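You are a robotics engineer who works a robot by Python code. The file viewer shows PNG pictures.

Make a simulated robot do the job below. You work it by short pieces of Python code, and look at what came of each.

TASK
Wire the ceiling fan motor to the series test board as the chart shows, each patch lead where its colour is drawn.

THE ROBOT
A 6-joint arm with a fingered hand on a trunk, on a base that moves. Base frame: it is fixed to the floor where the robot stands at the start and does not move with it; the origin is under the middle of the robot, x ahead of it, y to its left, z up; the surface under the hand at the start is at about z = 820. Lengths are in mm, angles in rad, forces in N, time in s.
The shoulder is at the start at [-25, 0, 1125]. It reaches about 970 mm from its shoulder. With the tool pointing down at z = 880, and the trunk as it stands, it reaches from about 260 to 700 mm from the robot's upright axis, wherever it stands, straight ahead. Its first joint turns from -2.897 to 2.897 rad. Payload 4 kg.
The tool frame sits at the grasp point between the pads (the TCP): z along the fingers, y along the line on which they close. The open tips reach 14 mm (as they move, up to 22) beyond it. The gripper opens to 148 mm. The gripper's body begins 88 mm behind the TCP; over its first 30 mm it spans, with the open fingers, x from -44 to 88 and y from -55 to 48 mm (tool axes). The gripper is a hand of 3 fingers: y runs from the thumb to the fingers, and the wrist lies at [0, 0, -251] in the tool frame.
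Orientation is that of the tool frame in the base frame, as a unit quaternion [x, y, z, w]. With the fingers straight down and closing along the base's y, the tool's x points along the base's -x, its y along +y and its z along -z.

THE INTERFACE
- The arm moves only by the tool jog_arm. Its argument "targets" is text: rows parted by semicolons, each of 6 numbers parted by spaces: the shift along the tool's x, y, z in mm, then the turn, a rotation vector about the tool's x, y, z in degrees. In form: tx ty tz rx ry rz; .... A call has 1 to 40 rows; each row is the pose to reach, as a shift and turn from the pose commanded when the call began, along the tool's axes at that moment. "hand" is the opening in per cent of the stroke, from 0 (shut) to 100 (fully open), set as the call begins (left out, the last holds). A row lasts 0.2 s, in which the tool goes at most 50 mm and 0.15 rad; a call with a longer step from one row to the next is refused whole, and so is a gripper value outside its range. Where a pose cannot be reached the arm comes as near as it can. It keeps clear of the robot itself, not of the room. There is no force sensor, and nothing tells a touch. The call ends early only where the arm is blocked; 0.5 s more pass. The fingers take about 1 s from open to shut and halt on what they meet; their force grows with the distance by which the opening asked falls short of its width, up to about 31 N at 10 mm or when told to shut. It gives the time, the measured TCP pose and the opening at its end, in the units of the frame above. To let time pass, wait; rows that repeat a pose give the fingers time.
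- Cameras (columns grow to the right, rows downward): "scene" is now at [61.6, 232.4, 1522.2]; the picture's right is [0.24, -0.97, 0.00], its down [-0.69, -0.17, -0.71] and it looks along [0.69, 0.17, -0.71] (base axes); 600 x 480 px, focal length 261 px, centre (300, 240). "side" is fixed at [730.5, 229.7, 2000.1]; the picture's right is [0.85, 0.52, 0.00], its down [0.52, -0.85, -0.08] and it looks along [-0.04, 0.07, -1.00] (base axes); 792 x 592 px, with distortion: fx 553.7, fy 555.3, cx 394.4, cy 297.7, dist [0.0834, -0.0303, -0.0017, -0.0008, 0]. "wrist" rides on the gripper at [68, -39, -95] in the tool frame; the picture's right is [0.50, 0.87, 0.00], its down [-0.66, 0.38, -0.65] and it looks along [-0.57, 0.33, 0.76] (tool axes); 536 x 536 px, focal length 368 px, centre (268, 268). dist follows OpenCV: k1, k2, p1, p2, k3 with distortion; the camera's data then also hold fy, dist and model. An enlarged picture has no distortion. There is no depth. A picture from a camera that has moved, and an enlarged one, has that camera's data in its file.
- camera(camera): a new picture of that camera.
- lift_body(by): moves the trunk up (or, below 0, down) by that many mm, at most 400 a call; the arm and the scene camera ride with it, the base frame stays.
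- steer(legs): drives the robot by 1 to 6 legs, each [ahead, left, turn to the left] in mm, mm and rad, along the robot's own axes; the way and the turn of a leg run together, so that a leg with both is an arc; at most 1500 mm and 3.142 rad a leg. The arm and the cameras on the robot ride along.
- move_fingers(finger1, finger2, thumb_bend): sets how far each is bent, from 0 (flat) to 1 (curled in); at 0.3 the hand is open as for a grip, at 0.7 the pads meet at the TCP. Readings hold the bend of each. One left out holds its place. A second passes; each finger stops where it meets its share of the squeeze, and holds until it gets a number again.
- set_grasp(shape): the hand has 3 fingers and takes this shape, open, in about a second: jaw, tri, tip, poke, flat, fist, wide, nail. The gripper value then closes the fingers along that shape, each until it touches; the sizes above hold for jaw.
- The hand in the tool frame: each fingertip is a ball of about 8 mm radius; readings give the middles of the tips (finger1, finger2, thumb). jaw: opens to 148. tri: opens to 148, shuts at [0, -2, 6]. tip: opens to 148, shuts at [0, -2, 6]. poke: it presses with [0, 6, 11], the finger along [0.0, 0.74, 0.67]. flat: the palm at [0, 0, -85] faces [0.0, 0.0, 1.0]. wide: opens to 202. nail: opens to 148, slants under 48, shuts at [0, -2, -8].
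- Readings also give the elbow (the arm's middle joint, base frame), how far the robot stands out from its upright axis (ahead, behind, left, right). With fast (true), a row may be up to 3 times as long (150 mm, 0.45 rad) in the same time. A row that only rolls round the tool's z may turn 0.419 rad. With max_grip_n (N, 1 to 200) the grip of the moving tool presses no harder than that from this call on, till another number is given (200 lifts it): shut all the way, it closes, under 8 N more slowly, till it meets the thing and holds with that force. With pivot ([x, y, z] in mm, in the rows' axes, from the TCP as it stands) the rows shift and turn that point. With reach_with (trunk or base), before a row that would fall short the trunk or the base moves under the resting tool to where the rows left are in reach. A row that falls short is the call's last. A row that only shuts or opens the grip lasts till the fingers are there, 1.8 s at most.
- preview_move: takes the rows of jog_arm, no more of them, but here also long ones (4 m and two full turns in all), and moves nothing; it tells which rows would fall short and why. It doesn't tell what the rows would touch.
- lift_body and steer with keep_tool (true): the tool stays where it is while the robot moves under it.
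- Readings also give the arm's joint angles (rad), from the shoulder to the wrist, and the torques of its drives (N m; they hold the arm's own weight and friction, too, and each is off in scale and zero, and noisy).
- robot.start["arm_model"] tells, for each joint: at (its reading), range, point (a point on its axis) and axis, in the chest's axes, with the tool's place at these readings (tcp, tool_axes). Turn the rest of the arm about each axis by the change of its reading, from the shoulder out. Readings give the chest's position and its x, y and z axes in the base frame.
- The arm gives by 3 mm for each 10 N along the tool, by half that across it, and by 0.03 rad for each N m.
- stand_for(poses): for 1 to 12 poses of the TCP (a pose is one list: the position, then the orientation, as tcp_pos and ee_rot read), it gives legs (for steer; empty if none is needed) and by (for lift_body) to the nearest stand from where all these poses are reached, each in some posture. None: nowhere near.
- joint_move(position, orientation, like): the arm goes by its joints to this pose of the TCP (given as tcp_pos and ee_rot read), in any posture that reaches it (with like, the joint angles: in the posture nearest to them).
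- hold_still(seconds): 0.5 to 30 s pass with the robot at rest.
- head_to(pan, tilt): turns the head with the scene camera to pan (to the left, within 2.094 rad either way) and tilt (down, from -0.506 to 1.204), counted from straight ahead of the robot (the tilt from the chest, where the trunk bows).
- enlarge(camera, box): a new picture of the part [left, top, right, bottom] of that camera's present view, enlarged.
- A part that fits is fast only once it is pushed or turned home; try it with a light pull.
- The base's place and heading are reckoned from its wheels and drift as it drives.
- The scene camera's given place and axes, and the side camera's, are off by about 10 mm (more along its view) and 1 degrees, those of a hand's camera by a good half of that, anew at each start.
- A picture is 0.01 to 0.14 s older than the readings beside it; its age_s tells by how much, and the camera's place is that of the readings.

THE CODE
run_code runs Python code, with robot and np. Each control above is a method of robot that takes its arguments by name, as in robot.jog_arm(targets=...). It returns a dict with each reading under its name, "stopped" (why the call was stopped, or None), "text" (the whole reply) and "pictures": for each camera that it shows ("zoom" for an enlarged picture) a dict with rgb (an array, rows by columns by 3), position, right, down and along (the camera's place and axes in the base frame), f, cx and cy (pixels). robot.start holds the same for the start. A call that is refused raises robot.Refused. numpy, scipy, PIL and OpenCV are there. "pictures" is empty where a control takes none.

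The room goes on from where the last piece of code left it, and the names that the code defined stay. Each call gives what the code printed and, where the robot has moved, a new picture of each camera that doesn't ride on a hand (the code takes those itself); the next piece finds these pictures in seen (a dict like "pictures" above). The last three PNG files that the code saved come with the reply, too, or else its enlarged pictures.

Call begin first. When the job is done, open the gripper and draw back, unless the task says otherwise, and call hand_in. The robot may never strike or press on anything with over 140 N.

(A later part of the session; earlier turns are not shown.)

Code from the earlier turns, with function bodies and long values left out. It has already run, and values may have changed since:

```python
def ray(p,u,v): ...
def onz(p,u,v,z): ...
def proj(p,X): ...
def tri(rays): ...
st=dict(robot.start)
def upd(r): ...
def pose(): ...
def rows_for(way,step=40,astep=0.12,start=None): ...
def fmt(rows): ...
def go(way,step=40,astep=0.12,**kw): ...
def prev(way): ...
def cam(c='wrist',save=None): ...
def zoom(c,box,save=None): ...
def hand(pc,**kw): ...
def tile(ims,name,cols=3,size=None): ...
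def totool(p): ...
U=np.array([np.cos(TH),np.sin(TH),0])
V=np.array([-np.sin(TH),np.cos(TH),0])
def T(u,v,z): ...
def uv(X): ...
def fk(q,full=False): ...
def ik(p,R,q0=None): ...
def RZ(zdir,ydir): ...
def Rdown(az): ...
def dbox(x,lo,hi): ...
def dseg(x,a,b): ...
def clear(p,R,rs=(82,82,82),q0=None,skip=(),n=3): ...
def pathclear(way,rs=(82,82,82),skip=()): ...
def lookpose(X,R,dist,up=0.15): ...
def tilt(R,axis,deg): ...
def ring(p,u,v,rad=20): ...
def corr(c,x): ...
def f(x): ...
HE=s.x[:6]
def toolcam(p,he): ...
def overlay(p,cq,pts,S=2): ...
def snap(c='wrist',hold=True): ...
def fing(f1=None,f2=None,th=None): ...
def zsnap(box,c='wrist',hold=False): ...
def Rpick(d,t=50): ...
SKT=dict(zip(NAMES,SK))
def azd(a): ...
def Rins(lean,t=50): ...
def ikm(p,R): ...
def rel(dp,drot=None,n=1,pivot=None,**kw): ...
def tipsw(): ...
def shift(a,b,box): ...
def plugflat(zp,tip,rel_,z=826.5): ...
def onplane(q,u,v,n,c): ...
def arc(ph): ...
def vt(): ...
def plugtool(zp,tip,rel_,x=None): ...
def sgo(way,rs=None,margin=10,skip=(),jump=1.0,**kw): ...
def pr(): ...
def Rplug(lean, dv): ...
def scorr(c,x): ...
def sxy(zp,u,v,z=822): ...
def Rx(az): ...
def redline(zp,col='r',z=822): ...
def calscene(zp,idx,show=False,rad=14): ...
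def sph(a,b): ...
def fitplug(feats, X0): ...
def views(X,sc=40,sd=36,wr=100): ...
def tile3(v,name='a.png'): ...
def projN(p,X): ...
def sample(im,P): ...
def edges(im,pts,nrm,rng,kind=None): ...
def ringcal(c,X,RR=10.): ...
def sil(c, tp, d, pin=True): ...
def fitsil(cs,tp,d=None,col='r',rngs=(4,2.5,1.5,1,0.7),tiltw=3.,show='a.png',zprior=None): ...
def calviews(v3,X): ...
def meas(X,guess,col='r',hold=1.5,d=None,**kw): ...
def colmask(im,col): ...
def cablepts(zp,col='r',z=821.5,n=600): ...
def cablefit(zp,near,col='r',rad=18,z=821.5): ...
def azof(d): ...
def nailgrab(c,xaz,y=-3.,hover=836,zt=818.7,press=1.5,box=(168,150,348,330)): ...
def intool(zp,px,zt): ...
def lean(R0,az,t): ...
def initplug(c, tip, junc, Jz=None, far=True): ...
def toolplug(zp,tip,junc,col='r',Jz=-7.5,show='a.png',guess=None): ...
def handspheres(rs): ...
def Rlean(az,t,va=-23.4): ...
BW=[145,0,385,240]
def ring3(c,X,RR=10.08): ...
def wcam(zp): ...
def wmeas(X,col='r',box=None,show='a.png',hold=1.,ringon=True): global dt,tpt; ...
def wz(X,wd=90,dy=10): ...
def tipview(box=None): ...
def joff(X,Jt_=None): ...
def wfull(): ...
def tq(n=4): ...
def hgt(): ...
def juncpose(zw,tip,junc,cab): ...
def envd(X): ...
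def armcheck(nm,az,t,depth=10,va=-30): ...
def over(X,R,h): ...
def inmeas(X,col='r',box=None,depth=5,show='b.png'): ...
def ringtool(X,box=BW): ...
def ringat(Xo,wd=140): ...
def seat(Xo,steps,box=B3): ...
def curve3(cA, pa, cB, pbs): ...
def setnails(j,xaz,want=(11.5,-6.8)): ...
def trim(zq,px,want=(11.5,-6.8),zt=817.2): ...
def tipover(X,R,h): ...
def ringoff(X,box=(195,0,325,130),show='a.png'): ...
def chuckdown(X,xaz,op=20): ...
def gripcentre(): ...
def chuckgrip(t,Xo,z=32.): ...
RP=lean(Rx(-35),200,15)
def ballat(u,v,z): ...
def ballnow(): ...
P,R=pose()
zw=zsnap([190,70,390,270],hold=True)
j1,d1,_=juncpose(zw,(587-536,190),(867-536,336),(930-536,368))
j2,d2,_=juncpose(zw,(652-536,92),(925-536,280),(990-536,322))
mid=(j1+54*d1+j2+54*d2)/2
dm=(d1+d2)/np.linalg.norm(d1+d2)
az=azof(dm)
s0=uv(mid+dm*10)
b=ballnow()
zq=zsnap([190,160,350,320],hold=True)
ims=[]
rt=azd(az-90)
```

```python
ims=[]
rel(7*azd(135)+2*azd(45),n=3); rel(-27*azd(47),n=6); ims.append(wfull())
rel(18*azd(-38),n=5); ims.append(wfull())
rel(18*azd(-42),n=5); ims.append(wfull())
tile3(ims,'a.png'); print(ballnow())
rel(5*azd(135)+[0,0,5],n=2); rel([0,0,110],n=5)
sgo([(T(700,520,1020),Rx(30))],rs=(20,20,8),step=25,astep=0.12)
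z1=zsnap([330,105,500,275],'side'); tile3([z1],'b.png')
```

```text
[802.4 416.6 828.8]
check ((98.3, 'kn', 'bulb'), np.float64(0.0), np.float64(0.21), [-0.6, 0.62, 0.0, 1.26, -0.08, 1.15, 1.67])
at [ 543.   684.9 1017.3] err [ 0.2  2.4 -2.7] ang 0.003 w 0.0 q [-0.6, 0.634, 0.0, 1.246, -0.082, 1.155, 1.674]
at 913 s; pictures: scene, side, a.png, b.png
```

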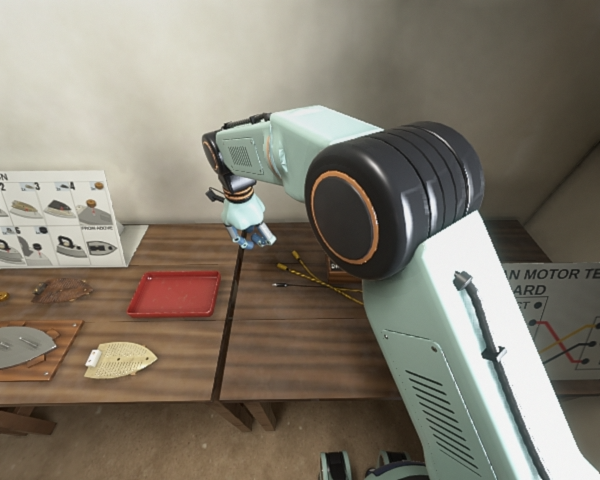

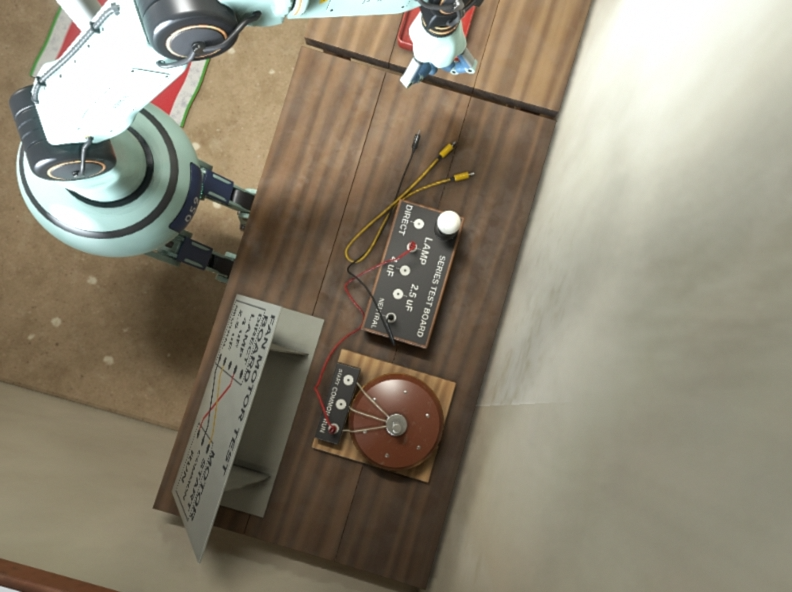

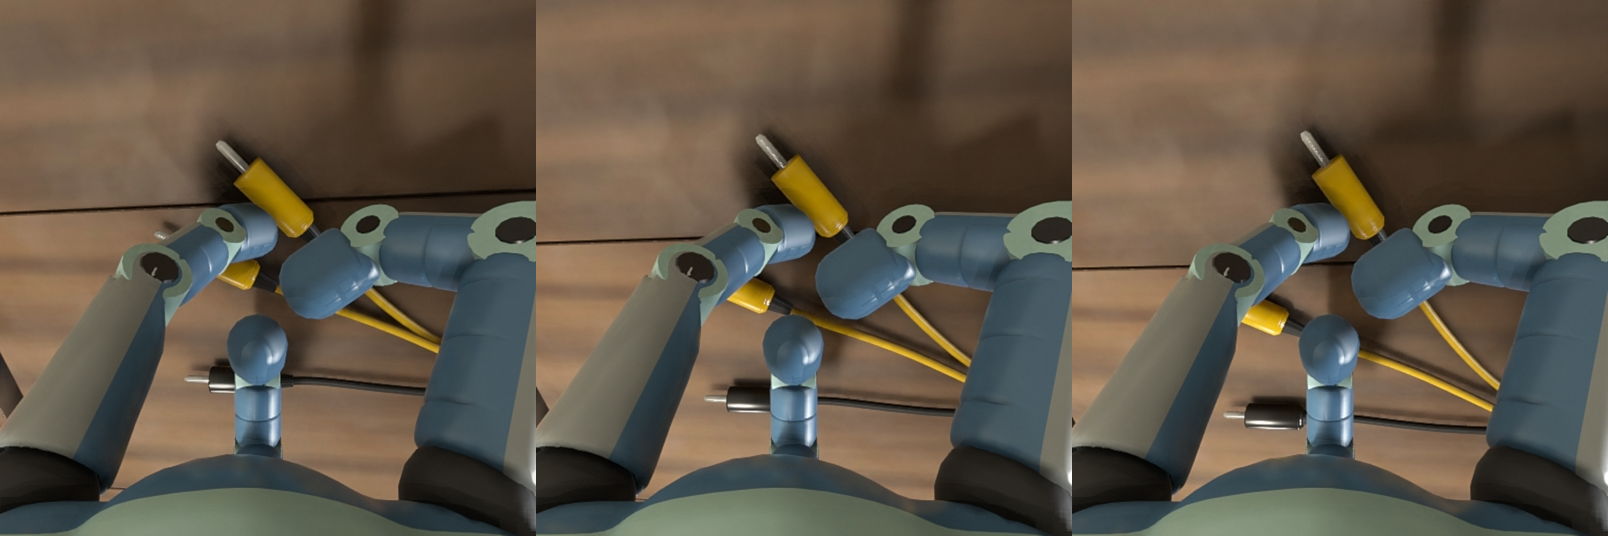

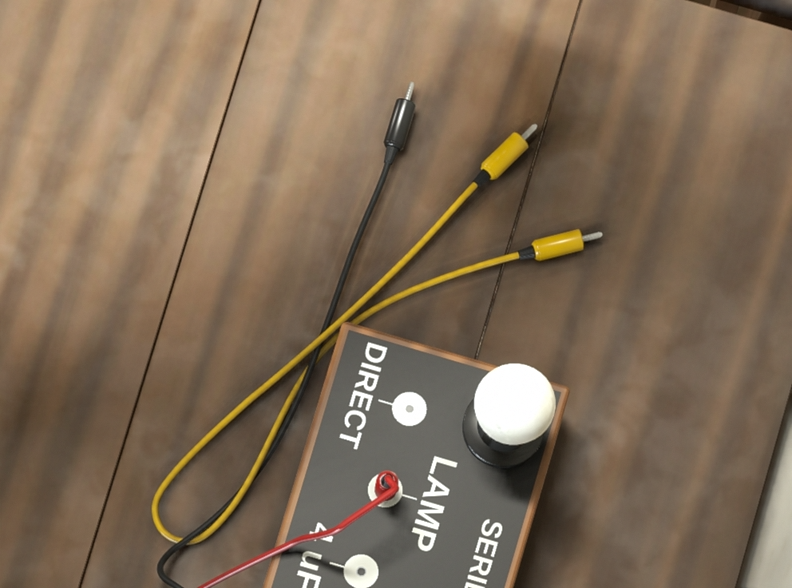

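```python
upd(robot.set_grasp(shape='nail')); hand(15)
print(sxy(z1,477,183,825.5),sxy(z1,535,126,826))
sgo([(T(745,430,960),Rx(50)),(T(749,424,880),Rx(50))],step=20,margin=5)
zw=zsnap([140,0,400,260],hold=True); tile3([wfull(),zw],'a.png')
```

```text
nail 15 w 21.3 [0.72, 0.72, 0.57] [[13.7, 7.8, -10.0], [-12.5, 7.1, -9.6], [-0.1, -17.9, -9.0]]
[757.3 435.  825.5] [781.7 480.3 826. ]
check ((57.1, 'kn', 'board'), np.float64(0.0), np.float64(0.27), [-0.4, 0.79, 0.0, 1.36, -0.07, 0.87, 1.14])
at [613.7 600.7 881.4] err [-1.1 -1.6  1.4] ang 0.007 w 21.8 q [-0.403, 0.789, 0.0, 1.354, -0.075, 0.88, 1.145]
at 920 s; pictures: scene, side, a.png
```

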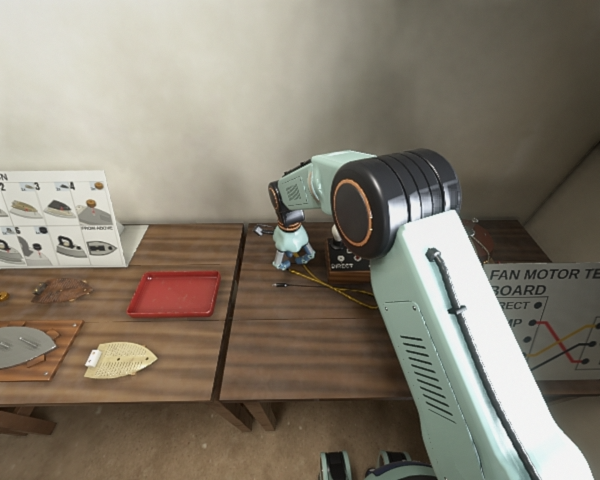

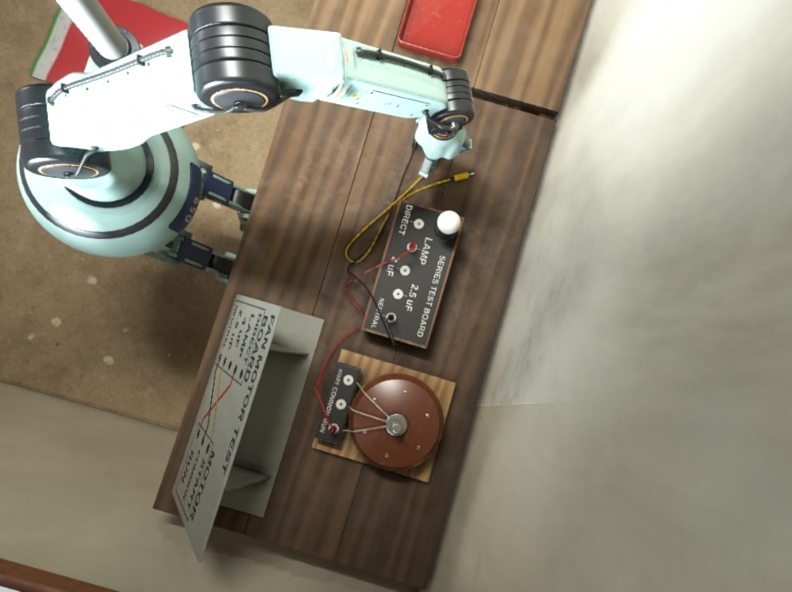

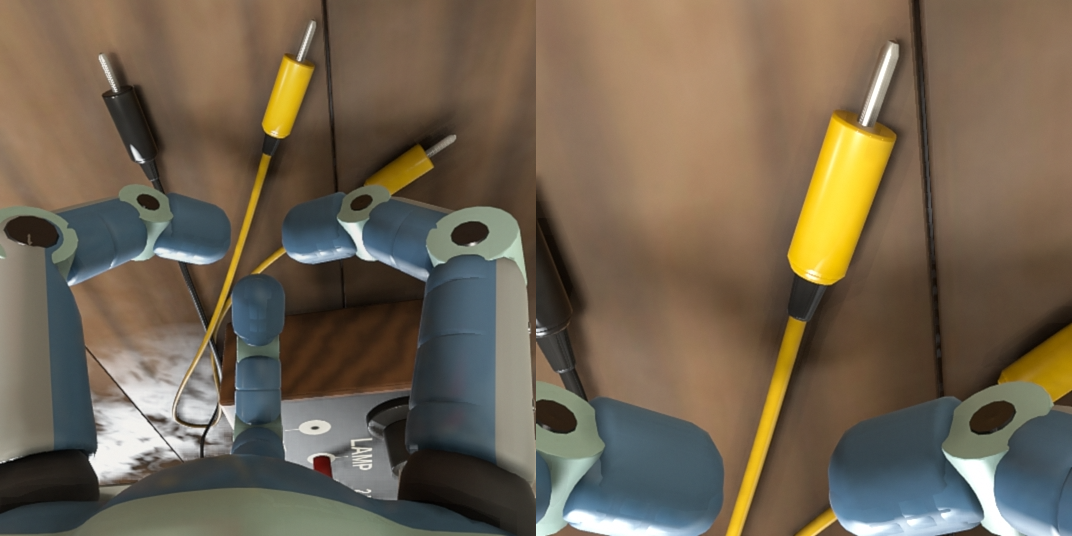

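```python
j,dp,dc=juncpose(zw,(893-536,42),(798-536,316),(765-536,430))
zq=setnails(j,azof(dp)-10,want=(11,-7.5))
```

```text
tip [781.5 480.6 826. ] junc [756.  432.9 825.5] len 54.2 plug az 61.8 cable az -114.7 dist 33.0
check ((19.0, 'dj', 'table'), np.float64(0.0), np.float64(0.05), [-0.39, 0.87, 0.0, 1.33, -0.07, 0.82, 1.09])
at [626.3 600.2 838.5] err [4.5 0.6 0.5] ang 0.004 w 21.8 q [-0.386, 0.876, 0.0, 1.318, -0.065, 0.827, 1.087]
at 922 s; pictures: scene, side, a.png
```

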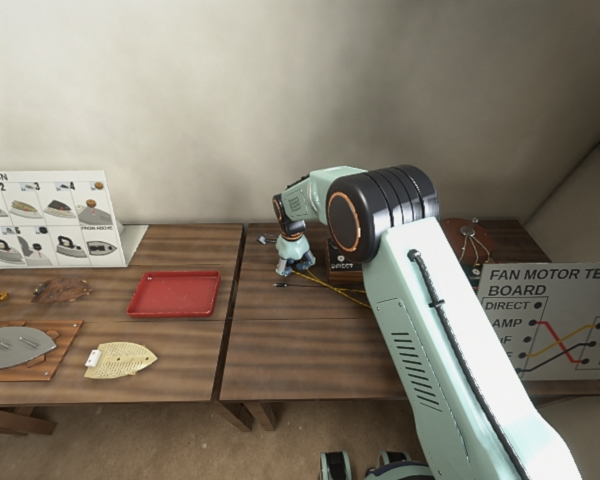

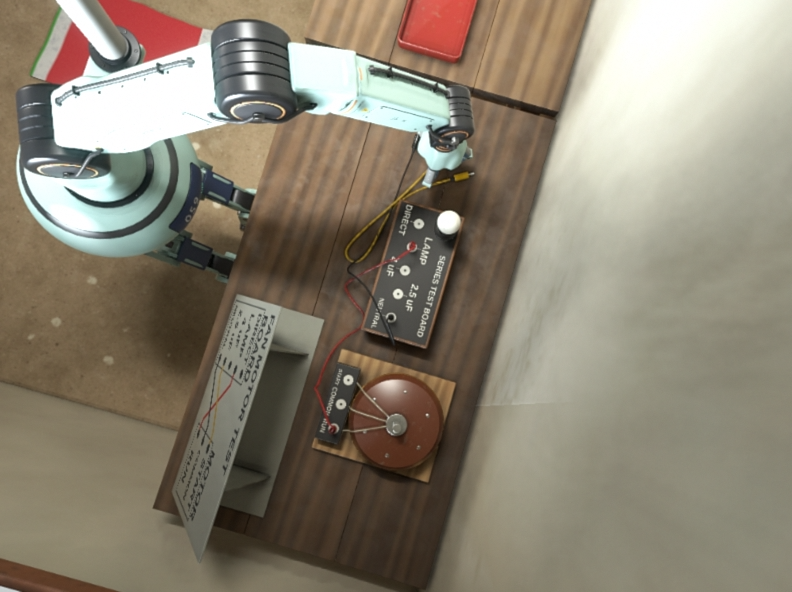

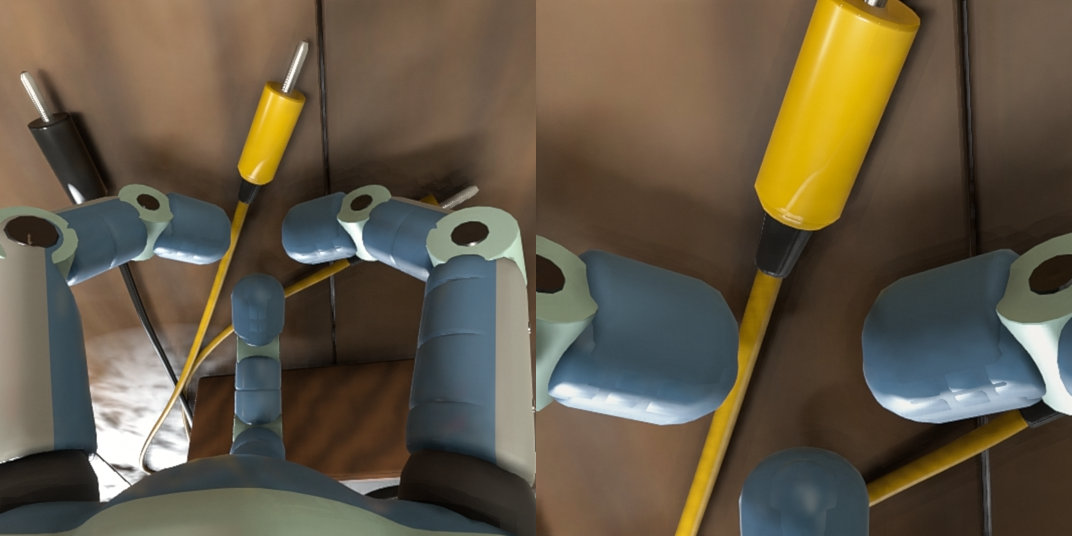

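```python
zq=trim(zq,(771-536,272),want=(11,-7.3)); print(st['joint torques'][:4])
```

```text
junction tool [ 6.6 -9.6 13.8]
[753.2 417.9 819.2] [[16.9, 8.7, -8.5], [-15.8, 8.7, -7.3], [0.5, -19.4, -9.3]] [827.7 826.4 828.5] 21.8
[-0.86, -22.87, -0.01, -5.09]
at 924 s; pictures: scene, side, a.png
```

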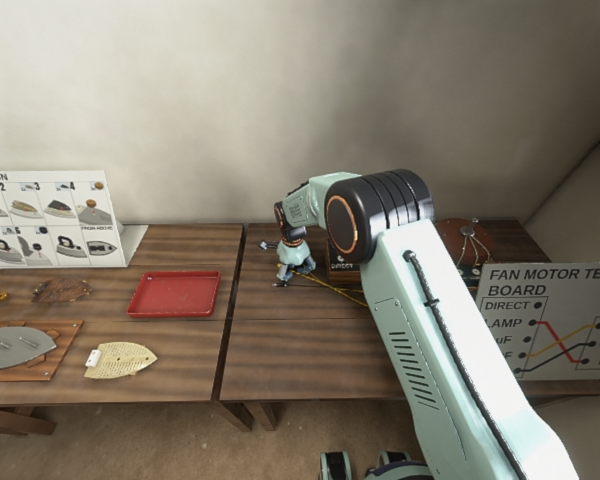

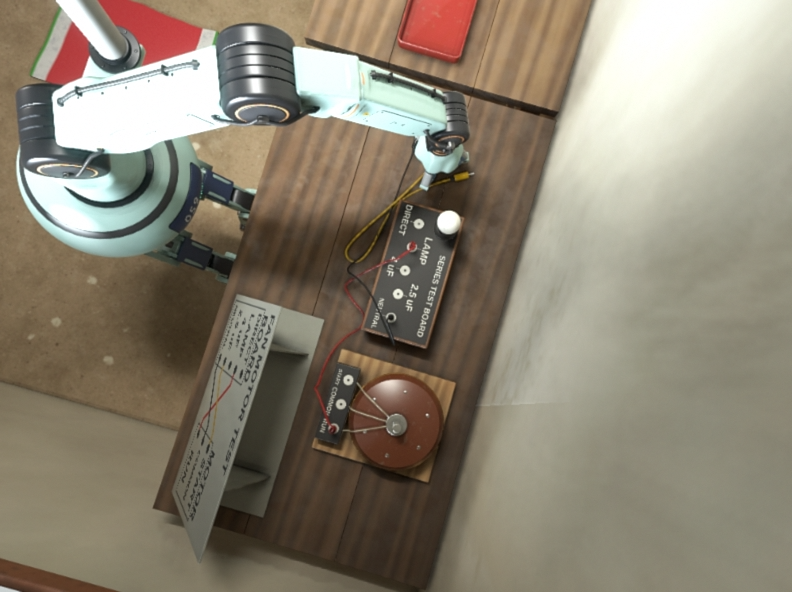

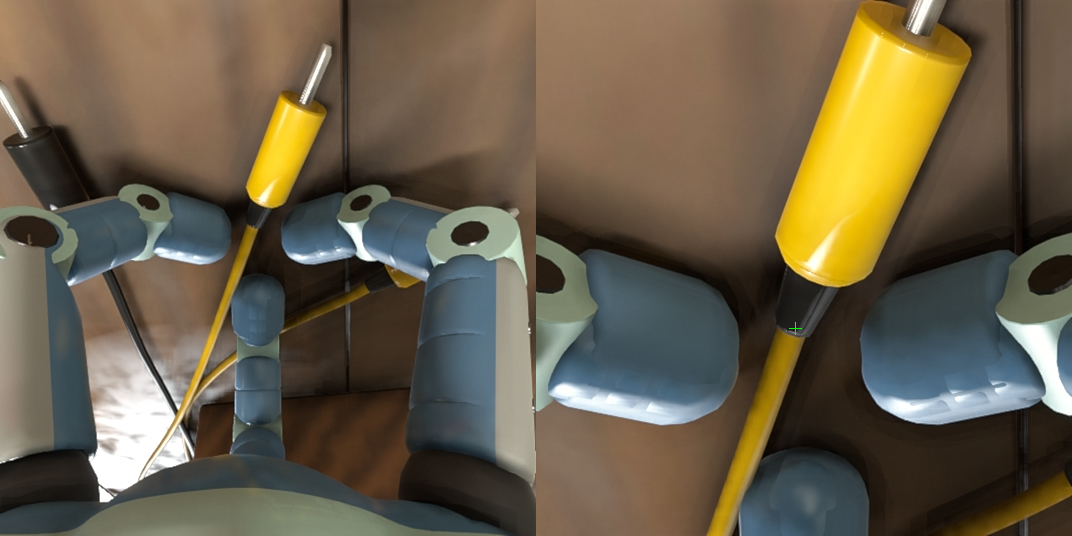

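```python
hand(0,max_grip_n=5); ims=[zsnap([148,90,368,310],hold=True)]
rel([0,0,32],n=4); ims.append(zsnap(BW,hold=True))
rel(np.array([0,0,48])-15*V-10*U,n=6); ims.append(wfull()); pr()
tile3(ims,'a.png')
for az in (130,140,150):
    for t in (62,68): armcheck('2.5uF',az,t)
```

```text
nail 0 w 6.6 [0.73, 0.73, 0.62] [[9.8, 5.7, -7.6], [-10.0, 5.8, -8.7], [0.4, -11.0, -8.1]]
[742.5 404.2 897.8] [[8.4, 5.3, -7.7], [-7.9, 4.8, -8.0], [0.2, -8.7, -7.9]] [905.5 905.8 905.7] 0.8
2.5uF 130 62 [-0.21, 0.66, 0.0, 2.0, -1.86, 0.97, 1.7] [(17.3, 'cam', 'board'), (23.6, 'base', 'plugLAMP'), (24.2, 'prox', 'plugLAMP'), (27.8, 'dj', 'plugNEUTRAL'), (30.6, 'tip', 'plugNEUTRAL')]
2.5uF 130 68 [-0.23, 0.71, 0.0, 2.01, -1.91, 1.1, 1.78] [(8.6, 'cam', 'board'), (19.0, 'base', 'plugLAMP'), (21.9, 'prox', 'plugLAMP'), (27.9, 'dj', 'plugNEUTRAL'), (29.5, 'body', 'plugLAMP')]
2.5uF 140 62 [-0.16, 0.62, 0.0, 2.11, -2.13, 0.93, 1.81] [(24.0, 'dj', 'plugNEUTRAL'), (28.0, 'prox', 'plugLAMP'), (29.6, 'cam', 'board'), (29.8, 'tip', 'plugNEUTRAL'), (32.6, 'mid', 'plugNEUTRAL')]
2.5uF 140 68 [-0.19, 0.67, 0.0, 2.12, -2.18, 1.07, 1.88] [(22.6, 'cam', 'board'), (24.0, 'dj', 'plugNEUTRAL'), (26.3, 'prox', 'plugLAMP'), (30.4, 'tip', 'plugNEUTRAL'), (30.5, 'base', 'plugLAMP')]
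2.5uF 150 62 [-0.1, 0.59, 0.0, 2.19, -2.43, 0.91, 1.92] [(20.4, 'dj', 'plugNEUTRAL'), (26.6, 'mid', 'plugNEUTRAL'), (29.1, 'tip', 'plugNEUTRAL'), (33.5, 'kn', 'plugLAMP'), (35.0, 'prox', 'plugLAMP')]
2.5uF 150 68 [-0.12, 0.65, 0.0, 2.2, -2.46, 1.07, 1.98] [(20.4, 'dj', 'plugNEUTRAL'), (26.7, 'mid', 'plugNEUTRAL'), (29.6, 'tip', 'plugNEUTRAL'), (32.5, 'kn', 'board'), (32.8, 'kn', 'board')]
at 931 s; pictures: scene, side, a.png
```

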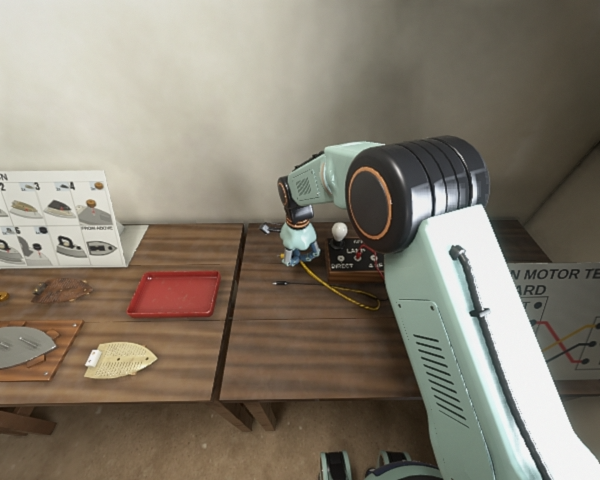

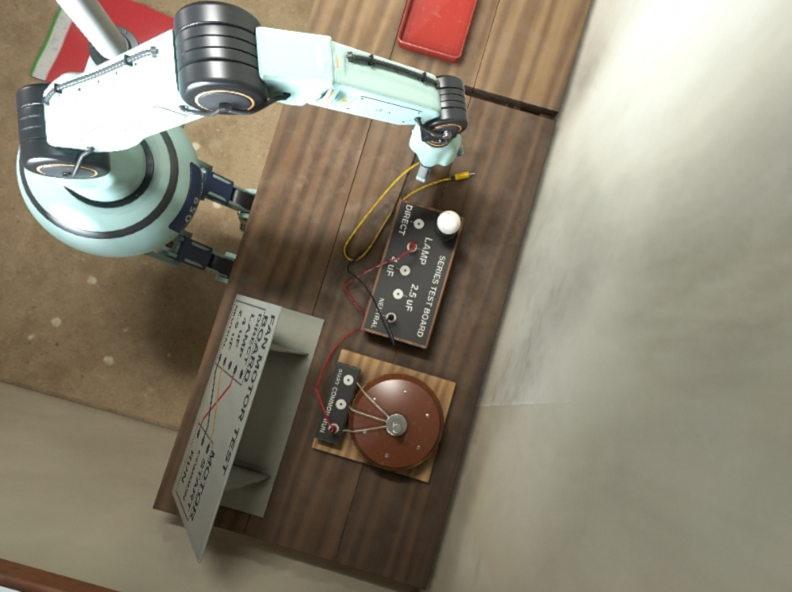

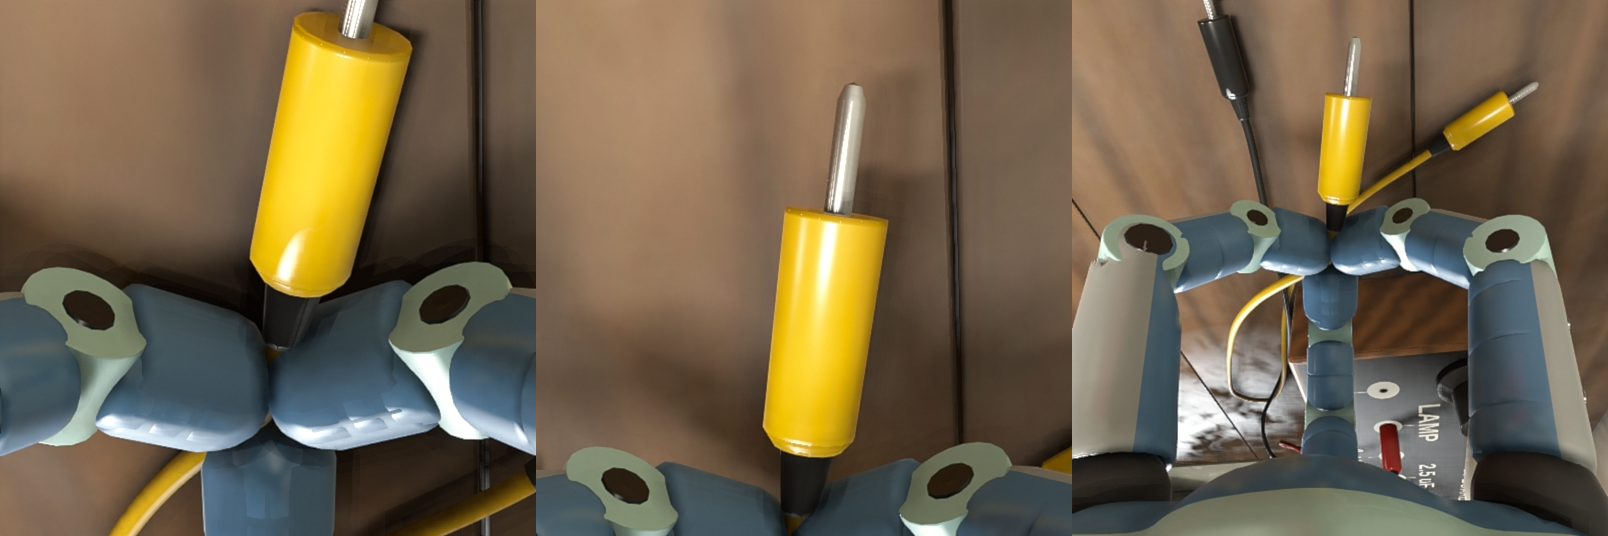

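```python
X=SKT['2.5uF']; LA=143; RL=Rlean(LA,62,-25)
sgo([(T(700,360,980),Rx(65)),(T(660,270,1030),Rlean(120,25,-25))],step=12,astep=0.05,margin=5); s1=zsnap([300,90,530,330],'side')
sgo([(T(690,170,1030),Rlean(138,50,-25)),(T(765,112,1020),RL)],step=12,astep=0.05,margin=5); s2=zsnap([300,90,530,330],'side')
tile3([s1,s2],'a.png')
zw=zsnap(BW,hold=True); z2=zsnap([225,20,315,110]); z3=zsnap([215,160,305,250])
tile3([zw,z2,z3],'b.png'); tile3([wfull()],'c.png')
```

```text
check ((71.0, 'dj', 'board'), np.float64(0.0), np.float64(0.2), [-0.41, 0.25, 0.0, 1.93, -0.64, 0.89, 0.74])
at [ 569.9  430.1 1031. ] err [ 1.5 -0.5  1. ] ang 0.009 w 0.8 q [-0.412, 0.25, 0.0, 1.93, -0.649, 0.894, 0.738]
check ((77.9, 'dj', 'plugNEUTRAL'), np.float64(0.0), np.float64(0.53), [-0.14, 0.39, 0.0, 2.17, -2.09, 0.81, 1.55])
at [ 710.4  303.4 1019.6] err [-0.1 -1.5 -0.4] ang 0.01 w 0.0 q [-0.141, 0.391, 0.0, 2.168, -2.091, 0.819, 1.56]
at 942 s; pictures: scene, side, a.png, b.png, c.png
```

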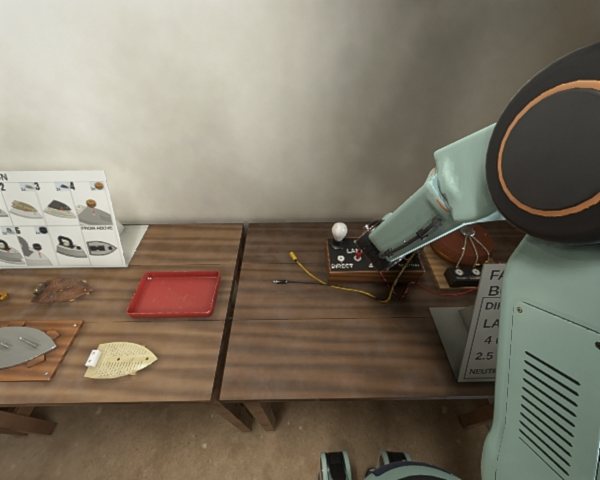

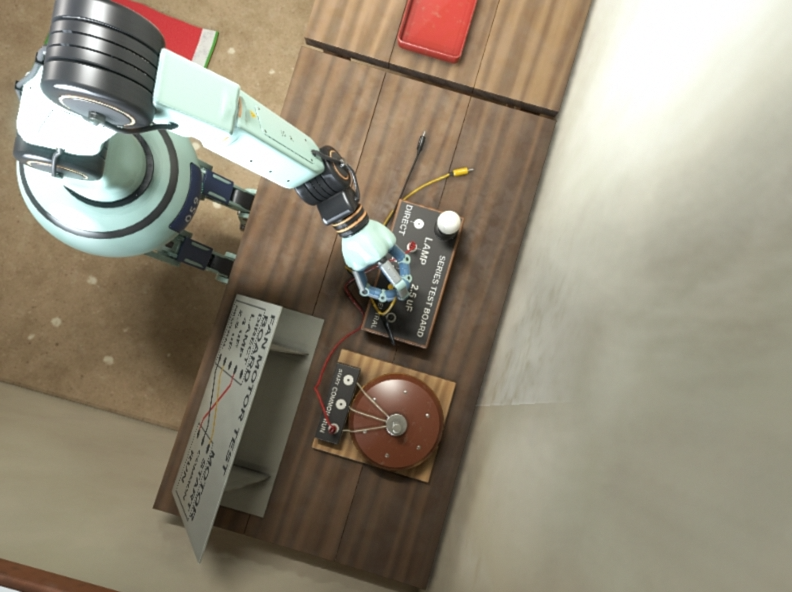

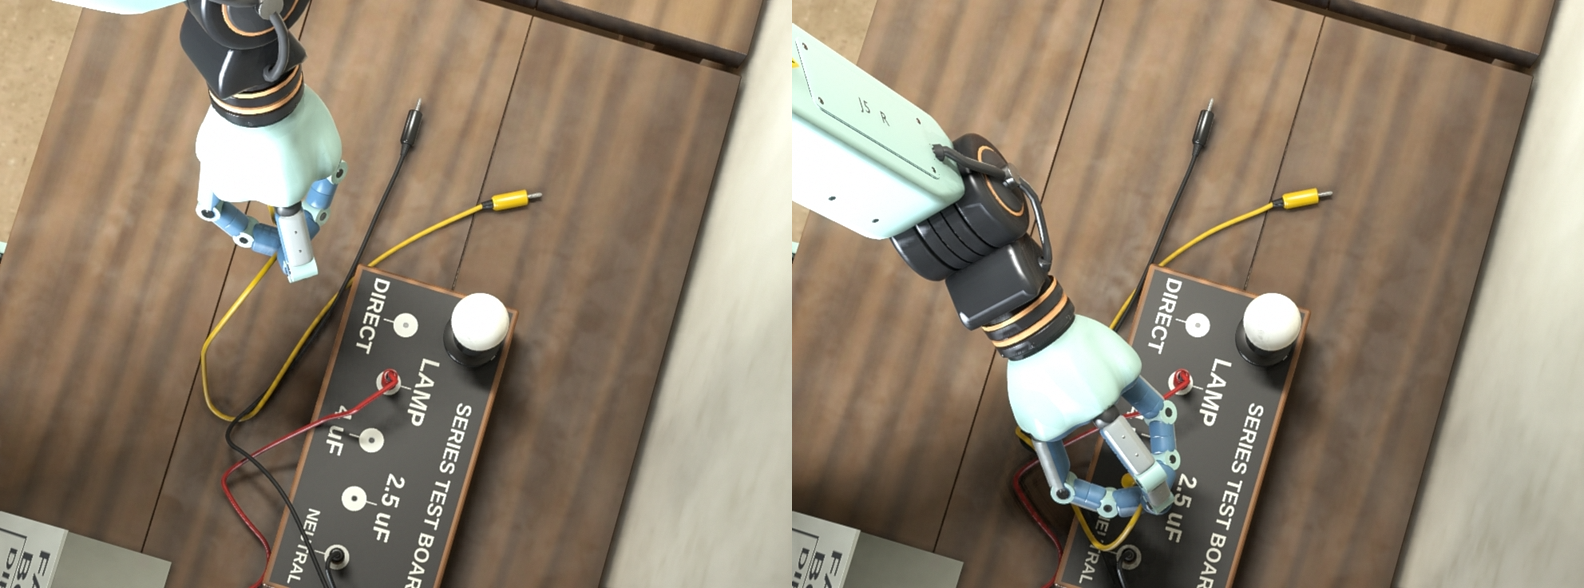

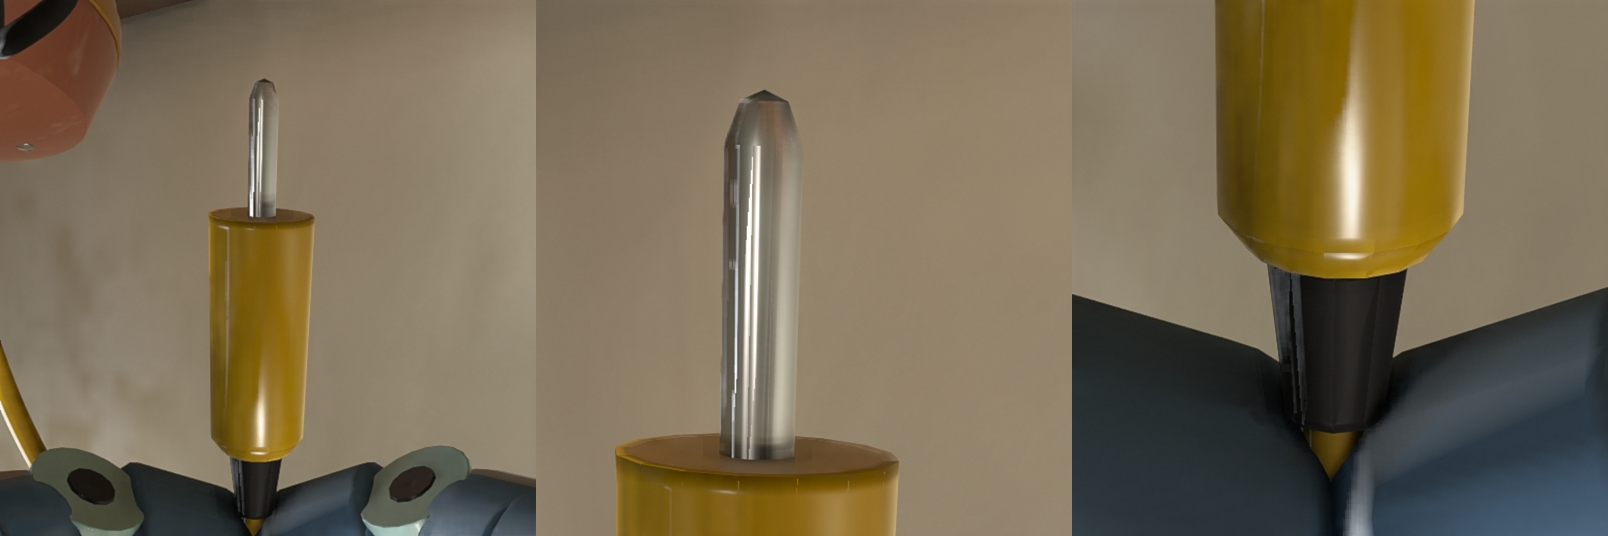

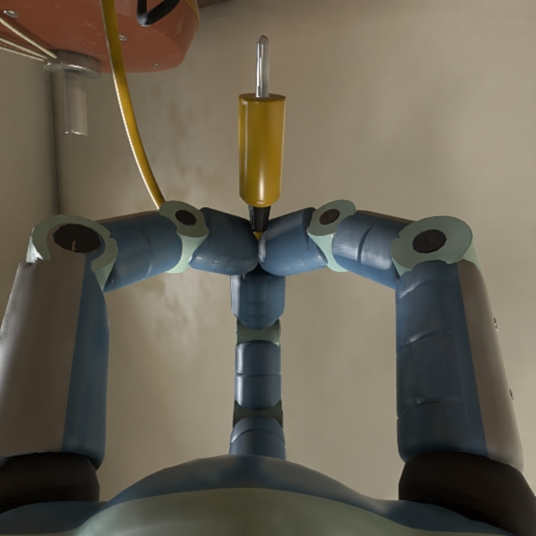

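```python
def axisfit(z2,z3,tip,front,junc,ang,wl=None,wr=None):
    c2=toolcam(z2,HE); c3=toolcam(z3,HE)
    o,rt=ray(c2,*tip); _,rf=ray(c2,*front); _,rj=ray(c3,*junc)
    nrm=np.cross(rt,rj); nrm/=np.linalg.norm(nrm); e=np.cross(nrm,rf); e*=np.sign(e@(rt-rj))
    d=e*np.cos(np.radians(ang))-rf*np.sin(np.radians(ang))
    hit=lambda r,F: np.linalg.lstsq(np.c_[r,-d],F-o,rcond=None)[0][1]
    F=o+rf*100; k=54.5/(hit(rt,F)-hit(rj,F)); F=o+rf*100*k
    tp=F+d*hit(rt,F); J=F+d*hit(rj,F)
    dia=2*100*k*np.sin(np.arccos(ray(c2,*wl)[1]@ray(c2,*wr)[1])/2) if wl else 0
    print('tip',tp,'junc',J,'pin',round(hit(rt,F),2),'diam',round(dia,2),'droop',round(np.degrees(np.arcsin(d[2])),1),'va',round(np.degrees(np.arctan2(d[1],d[0])),1))
    return tp,J,d
tpt,Jt,dt=axisfit(z2,z3,(229,90),(222,454),(264,420),7.7,(80,450),(363,462))
RL=Rlean(LA,62,np.degrees(np.arctan2(dt[1],dt[0])))
sgo([(tipover(X,RL,60),RL),(tipover(X,RL,30),RL)],step=10,astep=0.04,margin=5); a=wfull()
sgo([(tipover(X,RL,5),RL)],step=6,margin=5); b=wfull()
e,c_=ringoff(X); tile3([a,b,c_],'a.png')
```

```text
tip [ 58.3 -30.9   1.4] junc [10.9 -5.3 -7. ] pin 13.98 diam 12.84 droop 8.8 va -28.3
check ((26.5, 'dj', 'plugNEUTRAL'), np.float64(0.0), np.float64(0.08), [-0.12, 0.53, 0.0, 2.11, -2.18, 0.85, 1.71])
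at [728.6 302.5 969.6] err [-0.3  0.3 -0.2] ang 0.006 w 0.0 q [-0.117, 0.534, 0.0, 2.108, -2.19, 0.846, 1.716]
check ((9.6, 'dj', 'plugNEUTRAL'), np.float64(0.0), np.float64(0.06), [-0.12, 0.59, 0.0, 2.1, -2.22, 0.88, 1.77])
at [730.  302.1 944.2] err [ 1.1 -0.1 -0.6] ang 0.004 w 0.0 q [-0.119, 0.597, 0.0, 2.094, -2.213, 0.88, 1.766]
ring off [ 0.  -0.6  0.4] n 52 med 0.044
tip-ring [1.15, 0.43, 4.49] toward cam -0.66 right 1.04
at 946 s; pictures: scene, side, a.png
```

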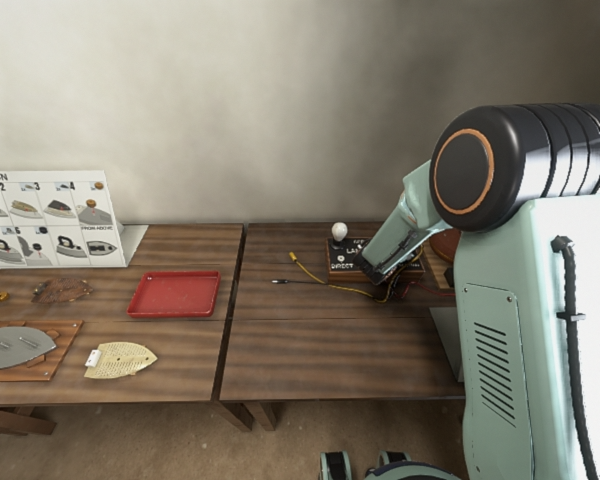

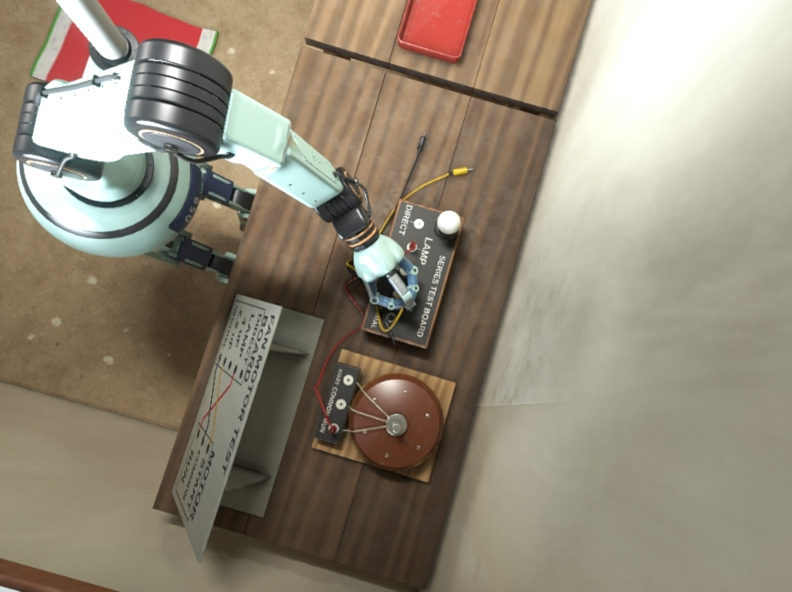

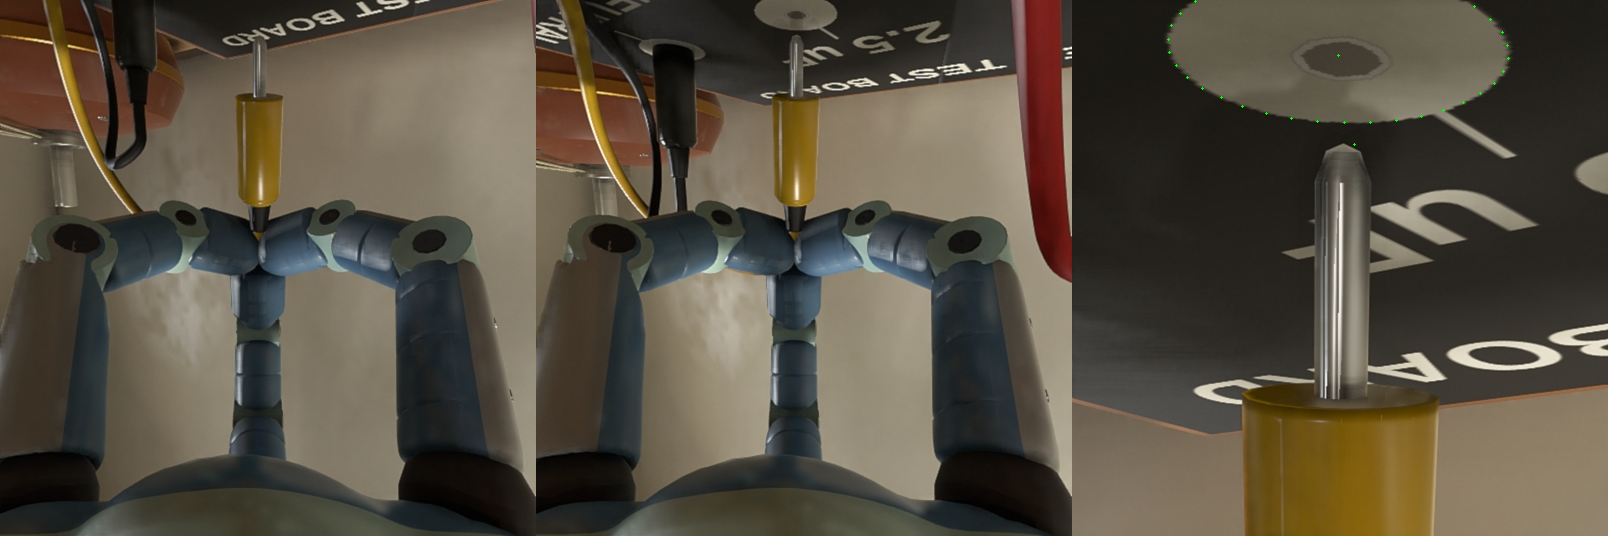

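```python
BT=[215,0,305,90]; ims=[]
rel(1.2*azd(LA)+[0,0,-2.8]); ims.append(tipview())
rel([0,0,-1.3]); ims.append(tipview())
rel([0,0,-1.0]); ims.append(tipview())
tile3(ims,'a.png')
```

```text
at 950 s; pictures: scene, side, a.png
```

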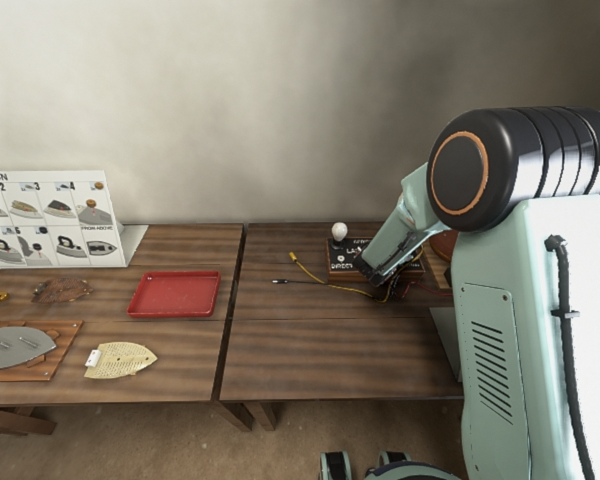

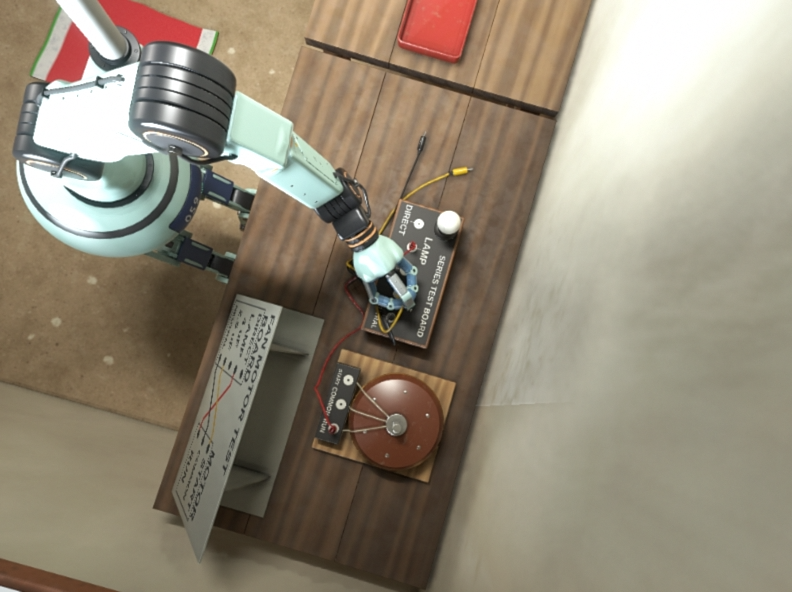

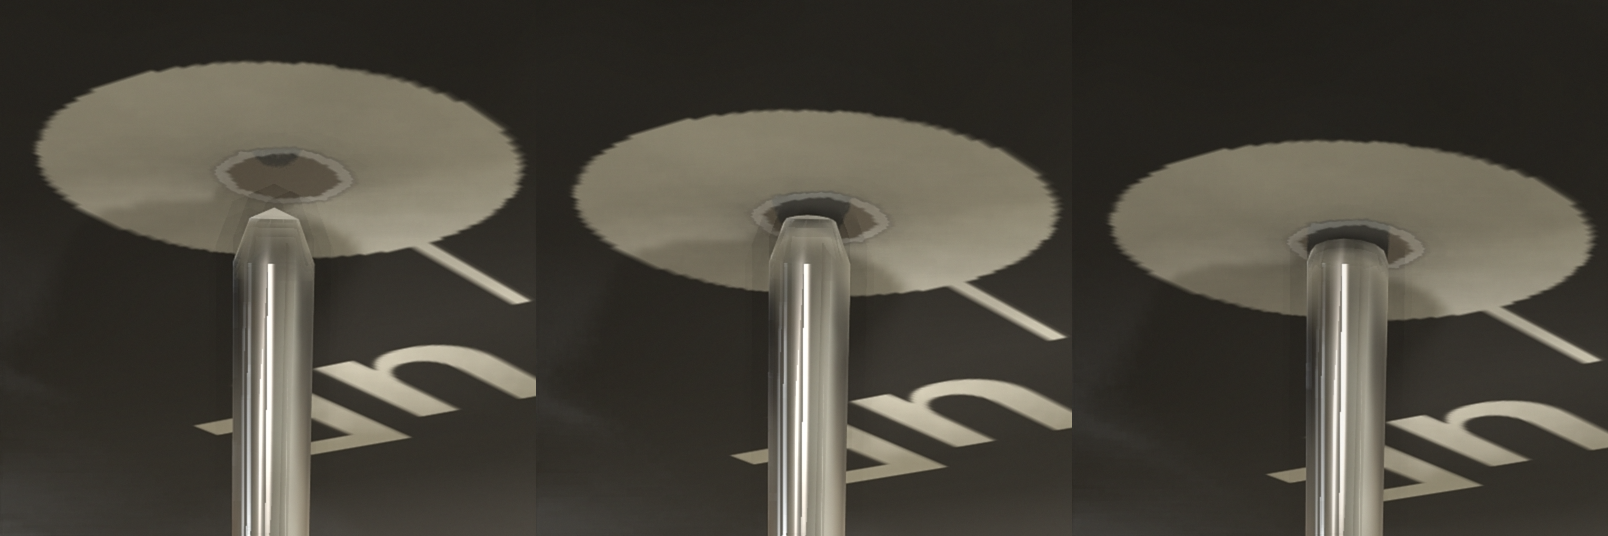

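```python
def upright(X):
    B2=[140,10,380,250]; ims=[]
    rel(6*azd(LA),n=3); rel(5*azd(LA)+[0,0,0.3],n=3); o,zw=joff(X); ims.append(zw)
    rel(np.r_[-o[:2]*0.85,0],n=3); ims.append(zsnap(B2,hold=True))
    rel([0,0,-2.5]); rel([0,0,-2.5]); o,zw=joff(X); ims.append(zsnap(B2)); P,R=pose(); print(clear(P,R,(8,8,9),np.array(st['joint angles']),n=3)[2])
    tile3(ims,'a.png')
rel(0.4*azd(LA-90)+0.9*azd(LA)+[0,0,-1.3]); upright(X)
```

```text
ring off [-1.5 -0.3  1.5] n 68 med 0.011
junction-ring [ 5.6 -2.9 49.8]
ring off [-2.3  1.1  0.8] n 68 med 0.001
junction-ring [ 1.3 -1.  45.6]
[(22.5, 'dj', 'plugNEUTRAL'), (29.4, 'tip', 'plugNEUTRAL'), (30.7, 'mid', 'plugNEUTRAL')]
at 956 s; pictures: scene, side, a.png
```

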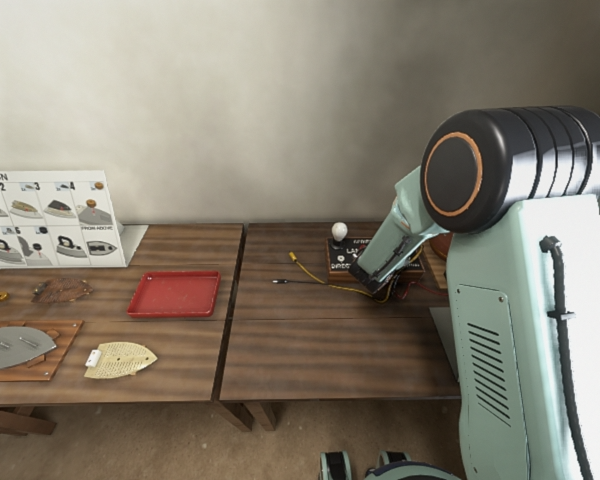

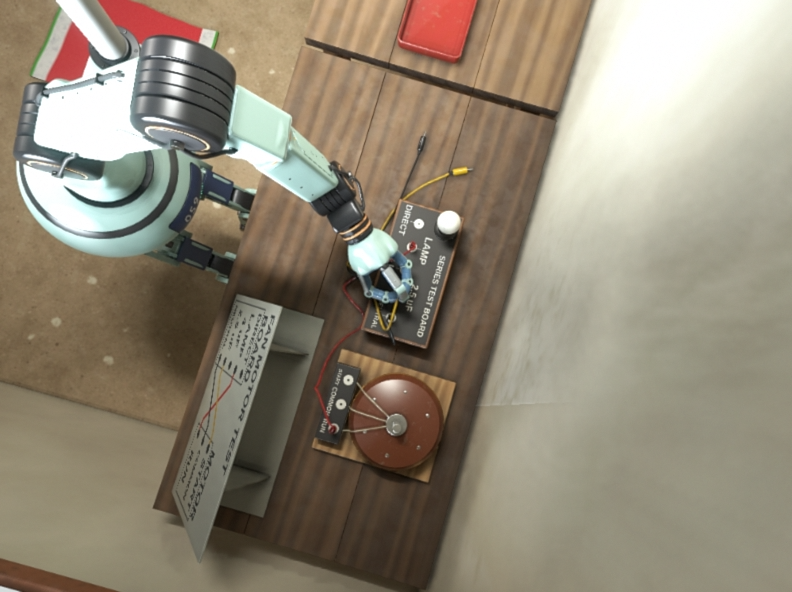

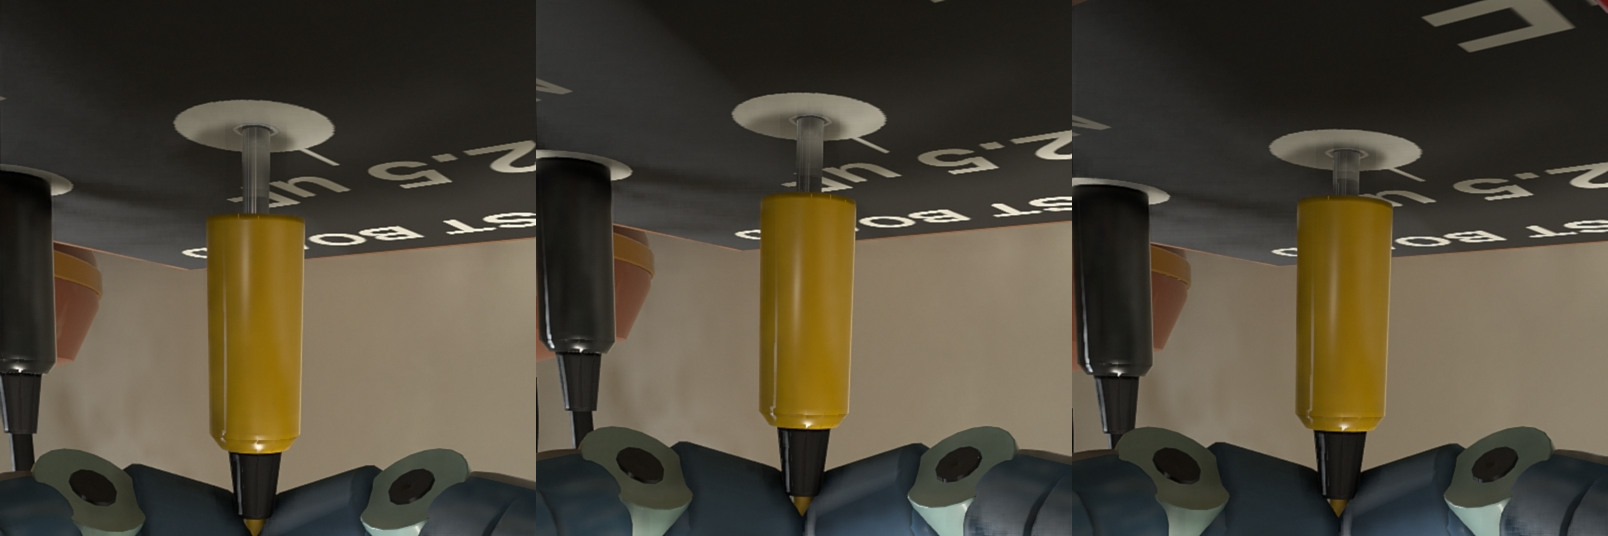

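```python
rel(np.array([0,0,-1.8])+1*azd(LA)); ims=[wfull()]
hand(14); 
P,R=pose(); rel(R.apply([0,0,-12])+[0,0,10],n=4); ims.append(wfull())
rel([0,0,40],n=5); ims.append(wfull())
tile3(ims,'a.png'); tile3([zsnap([320,200,440,340],'side')],'b.png')
```

```text
nail 14 w 22.6 [0.68, 0.7, 0.58] [[20.2, 10.0, -7.4], [-16.5, 8.8, -7.8], [-0.4, -19.0, -8.1]]
at 961 s; pictures: scene, side, a.png, b.png
```

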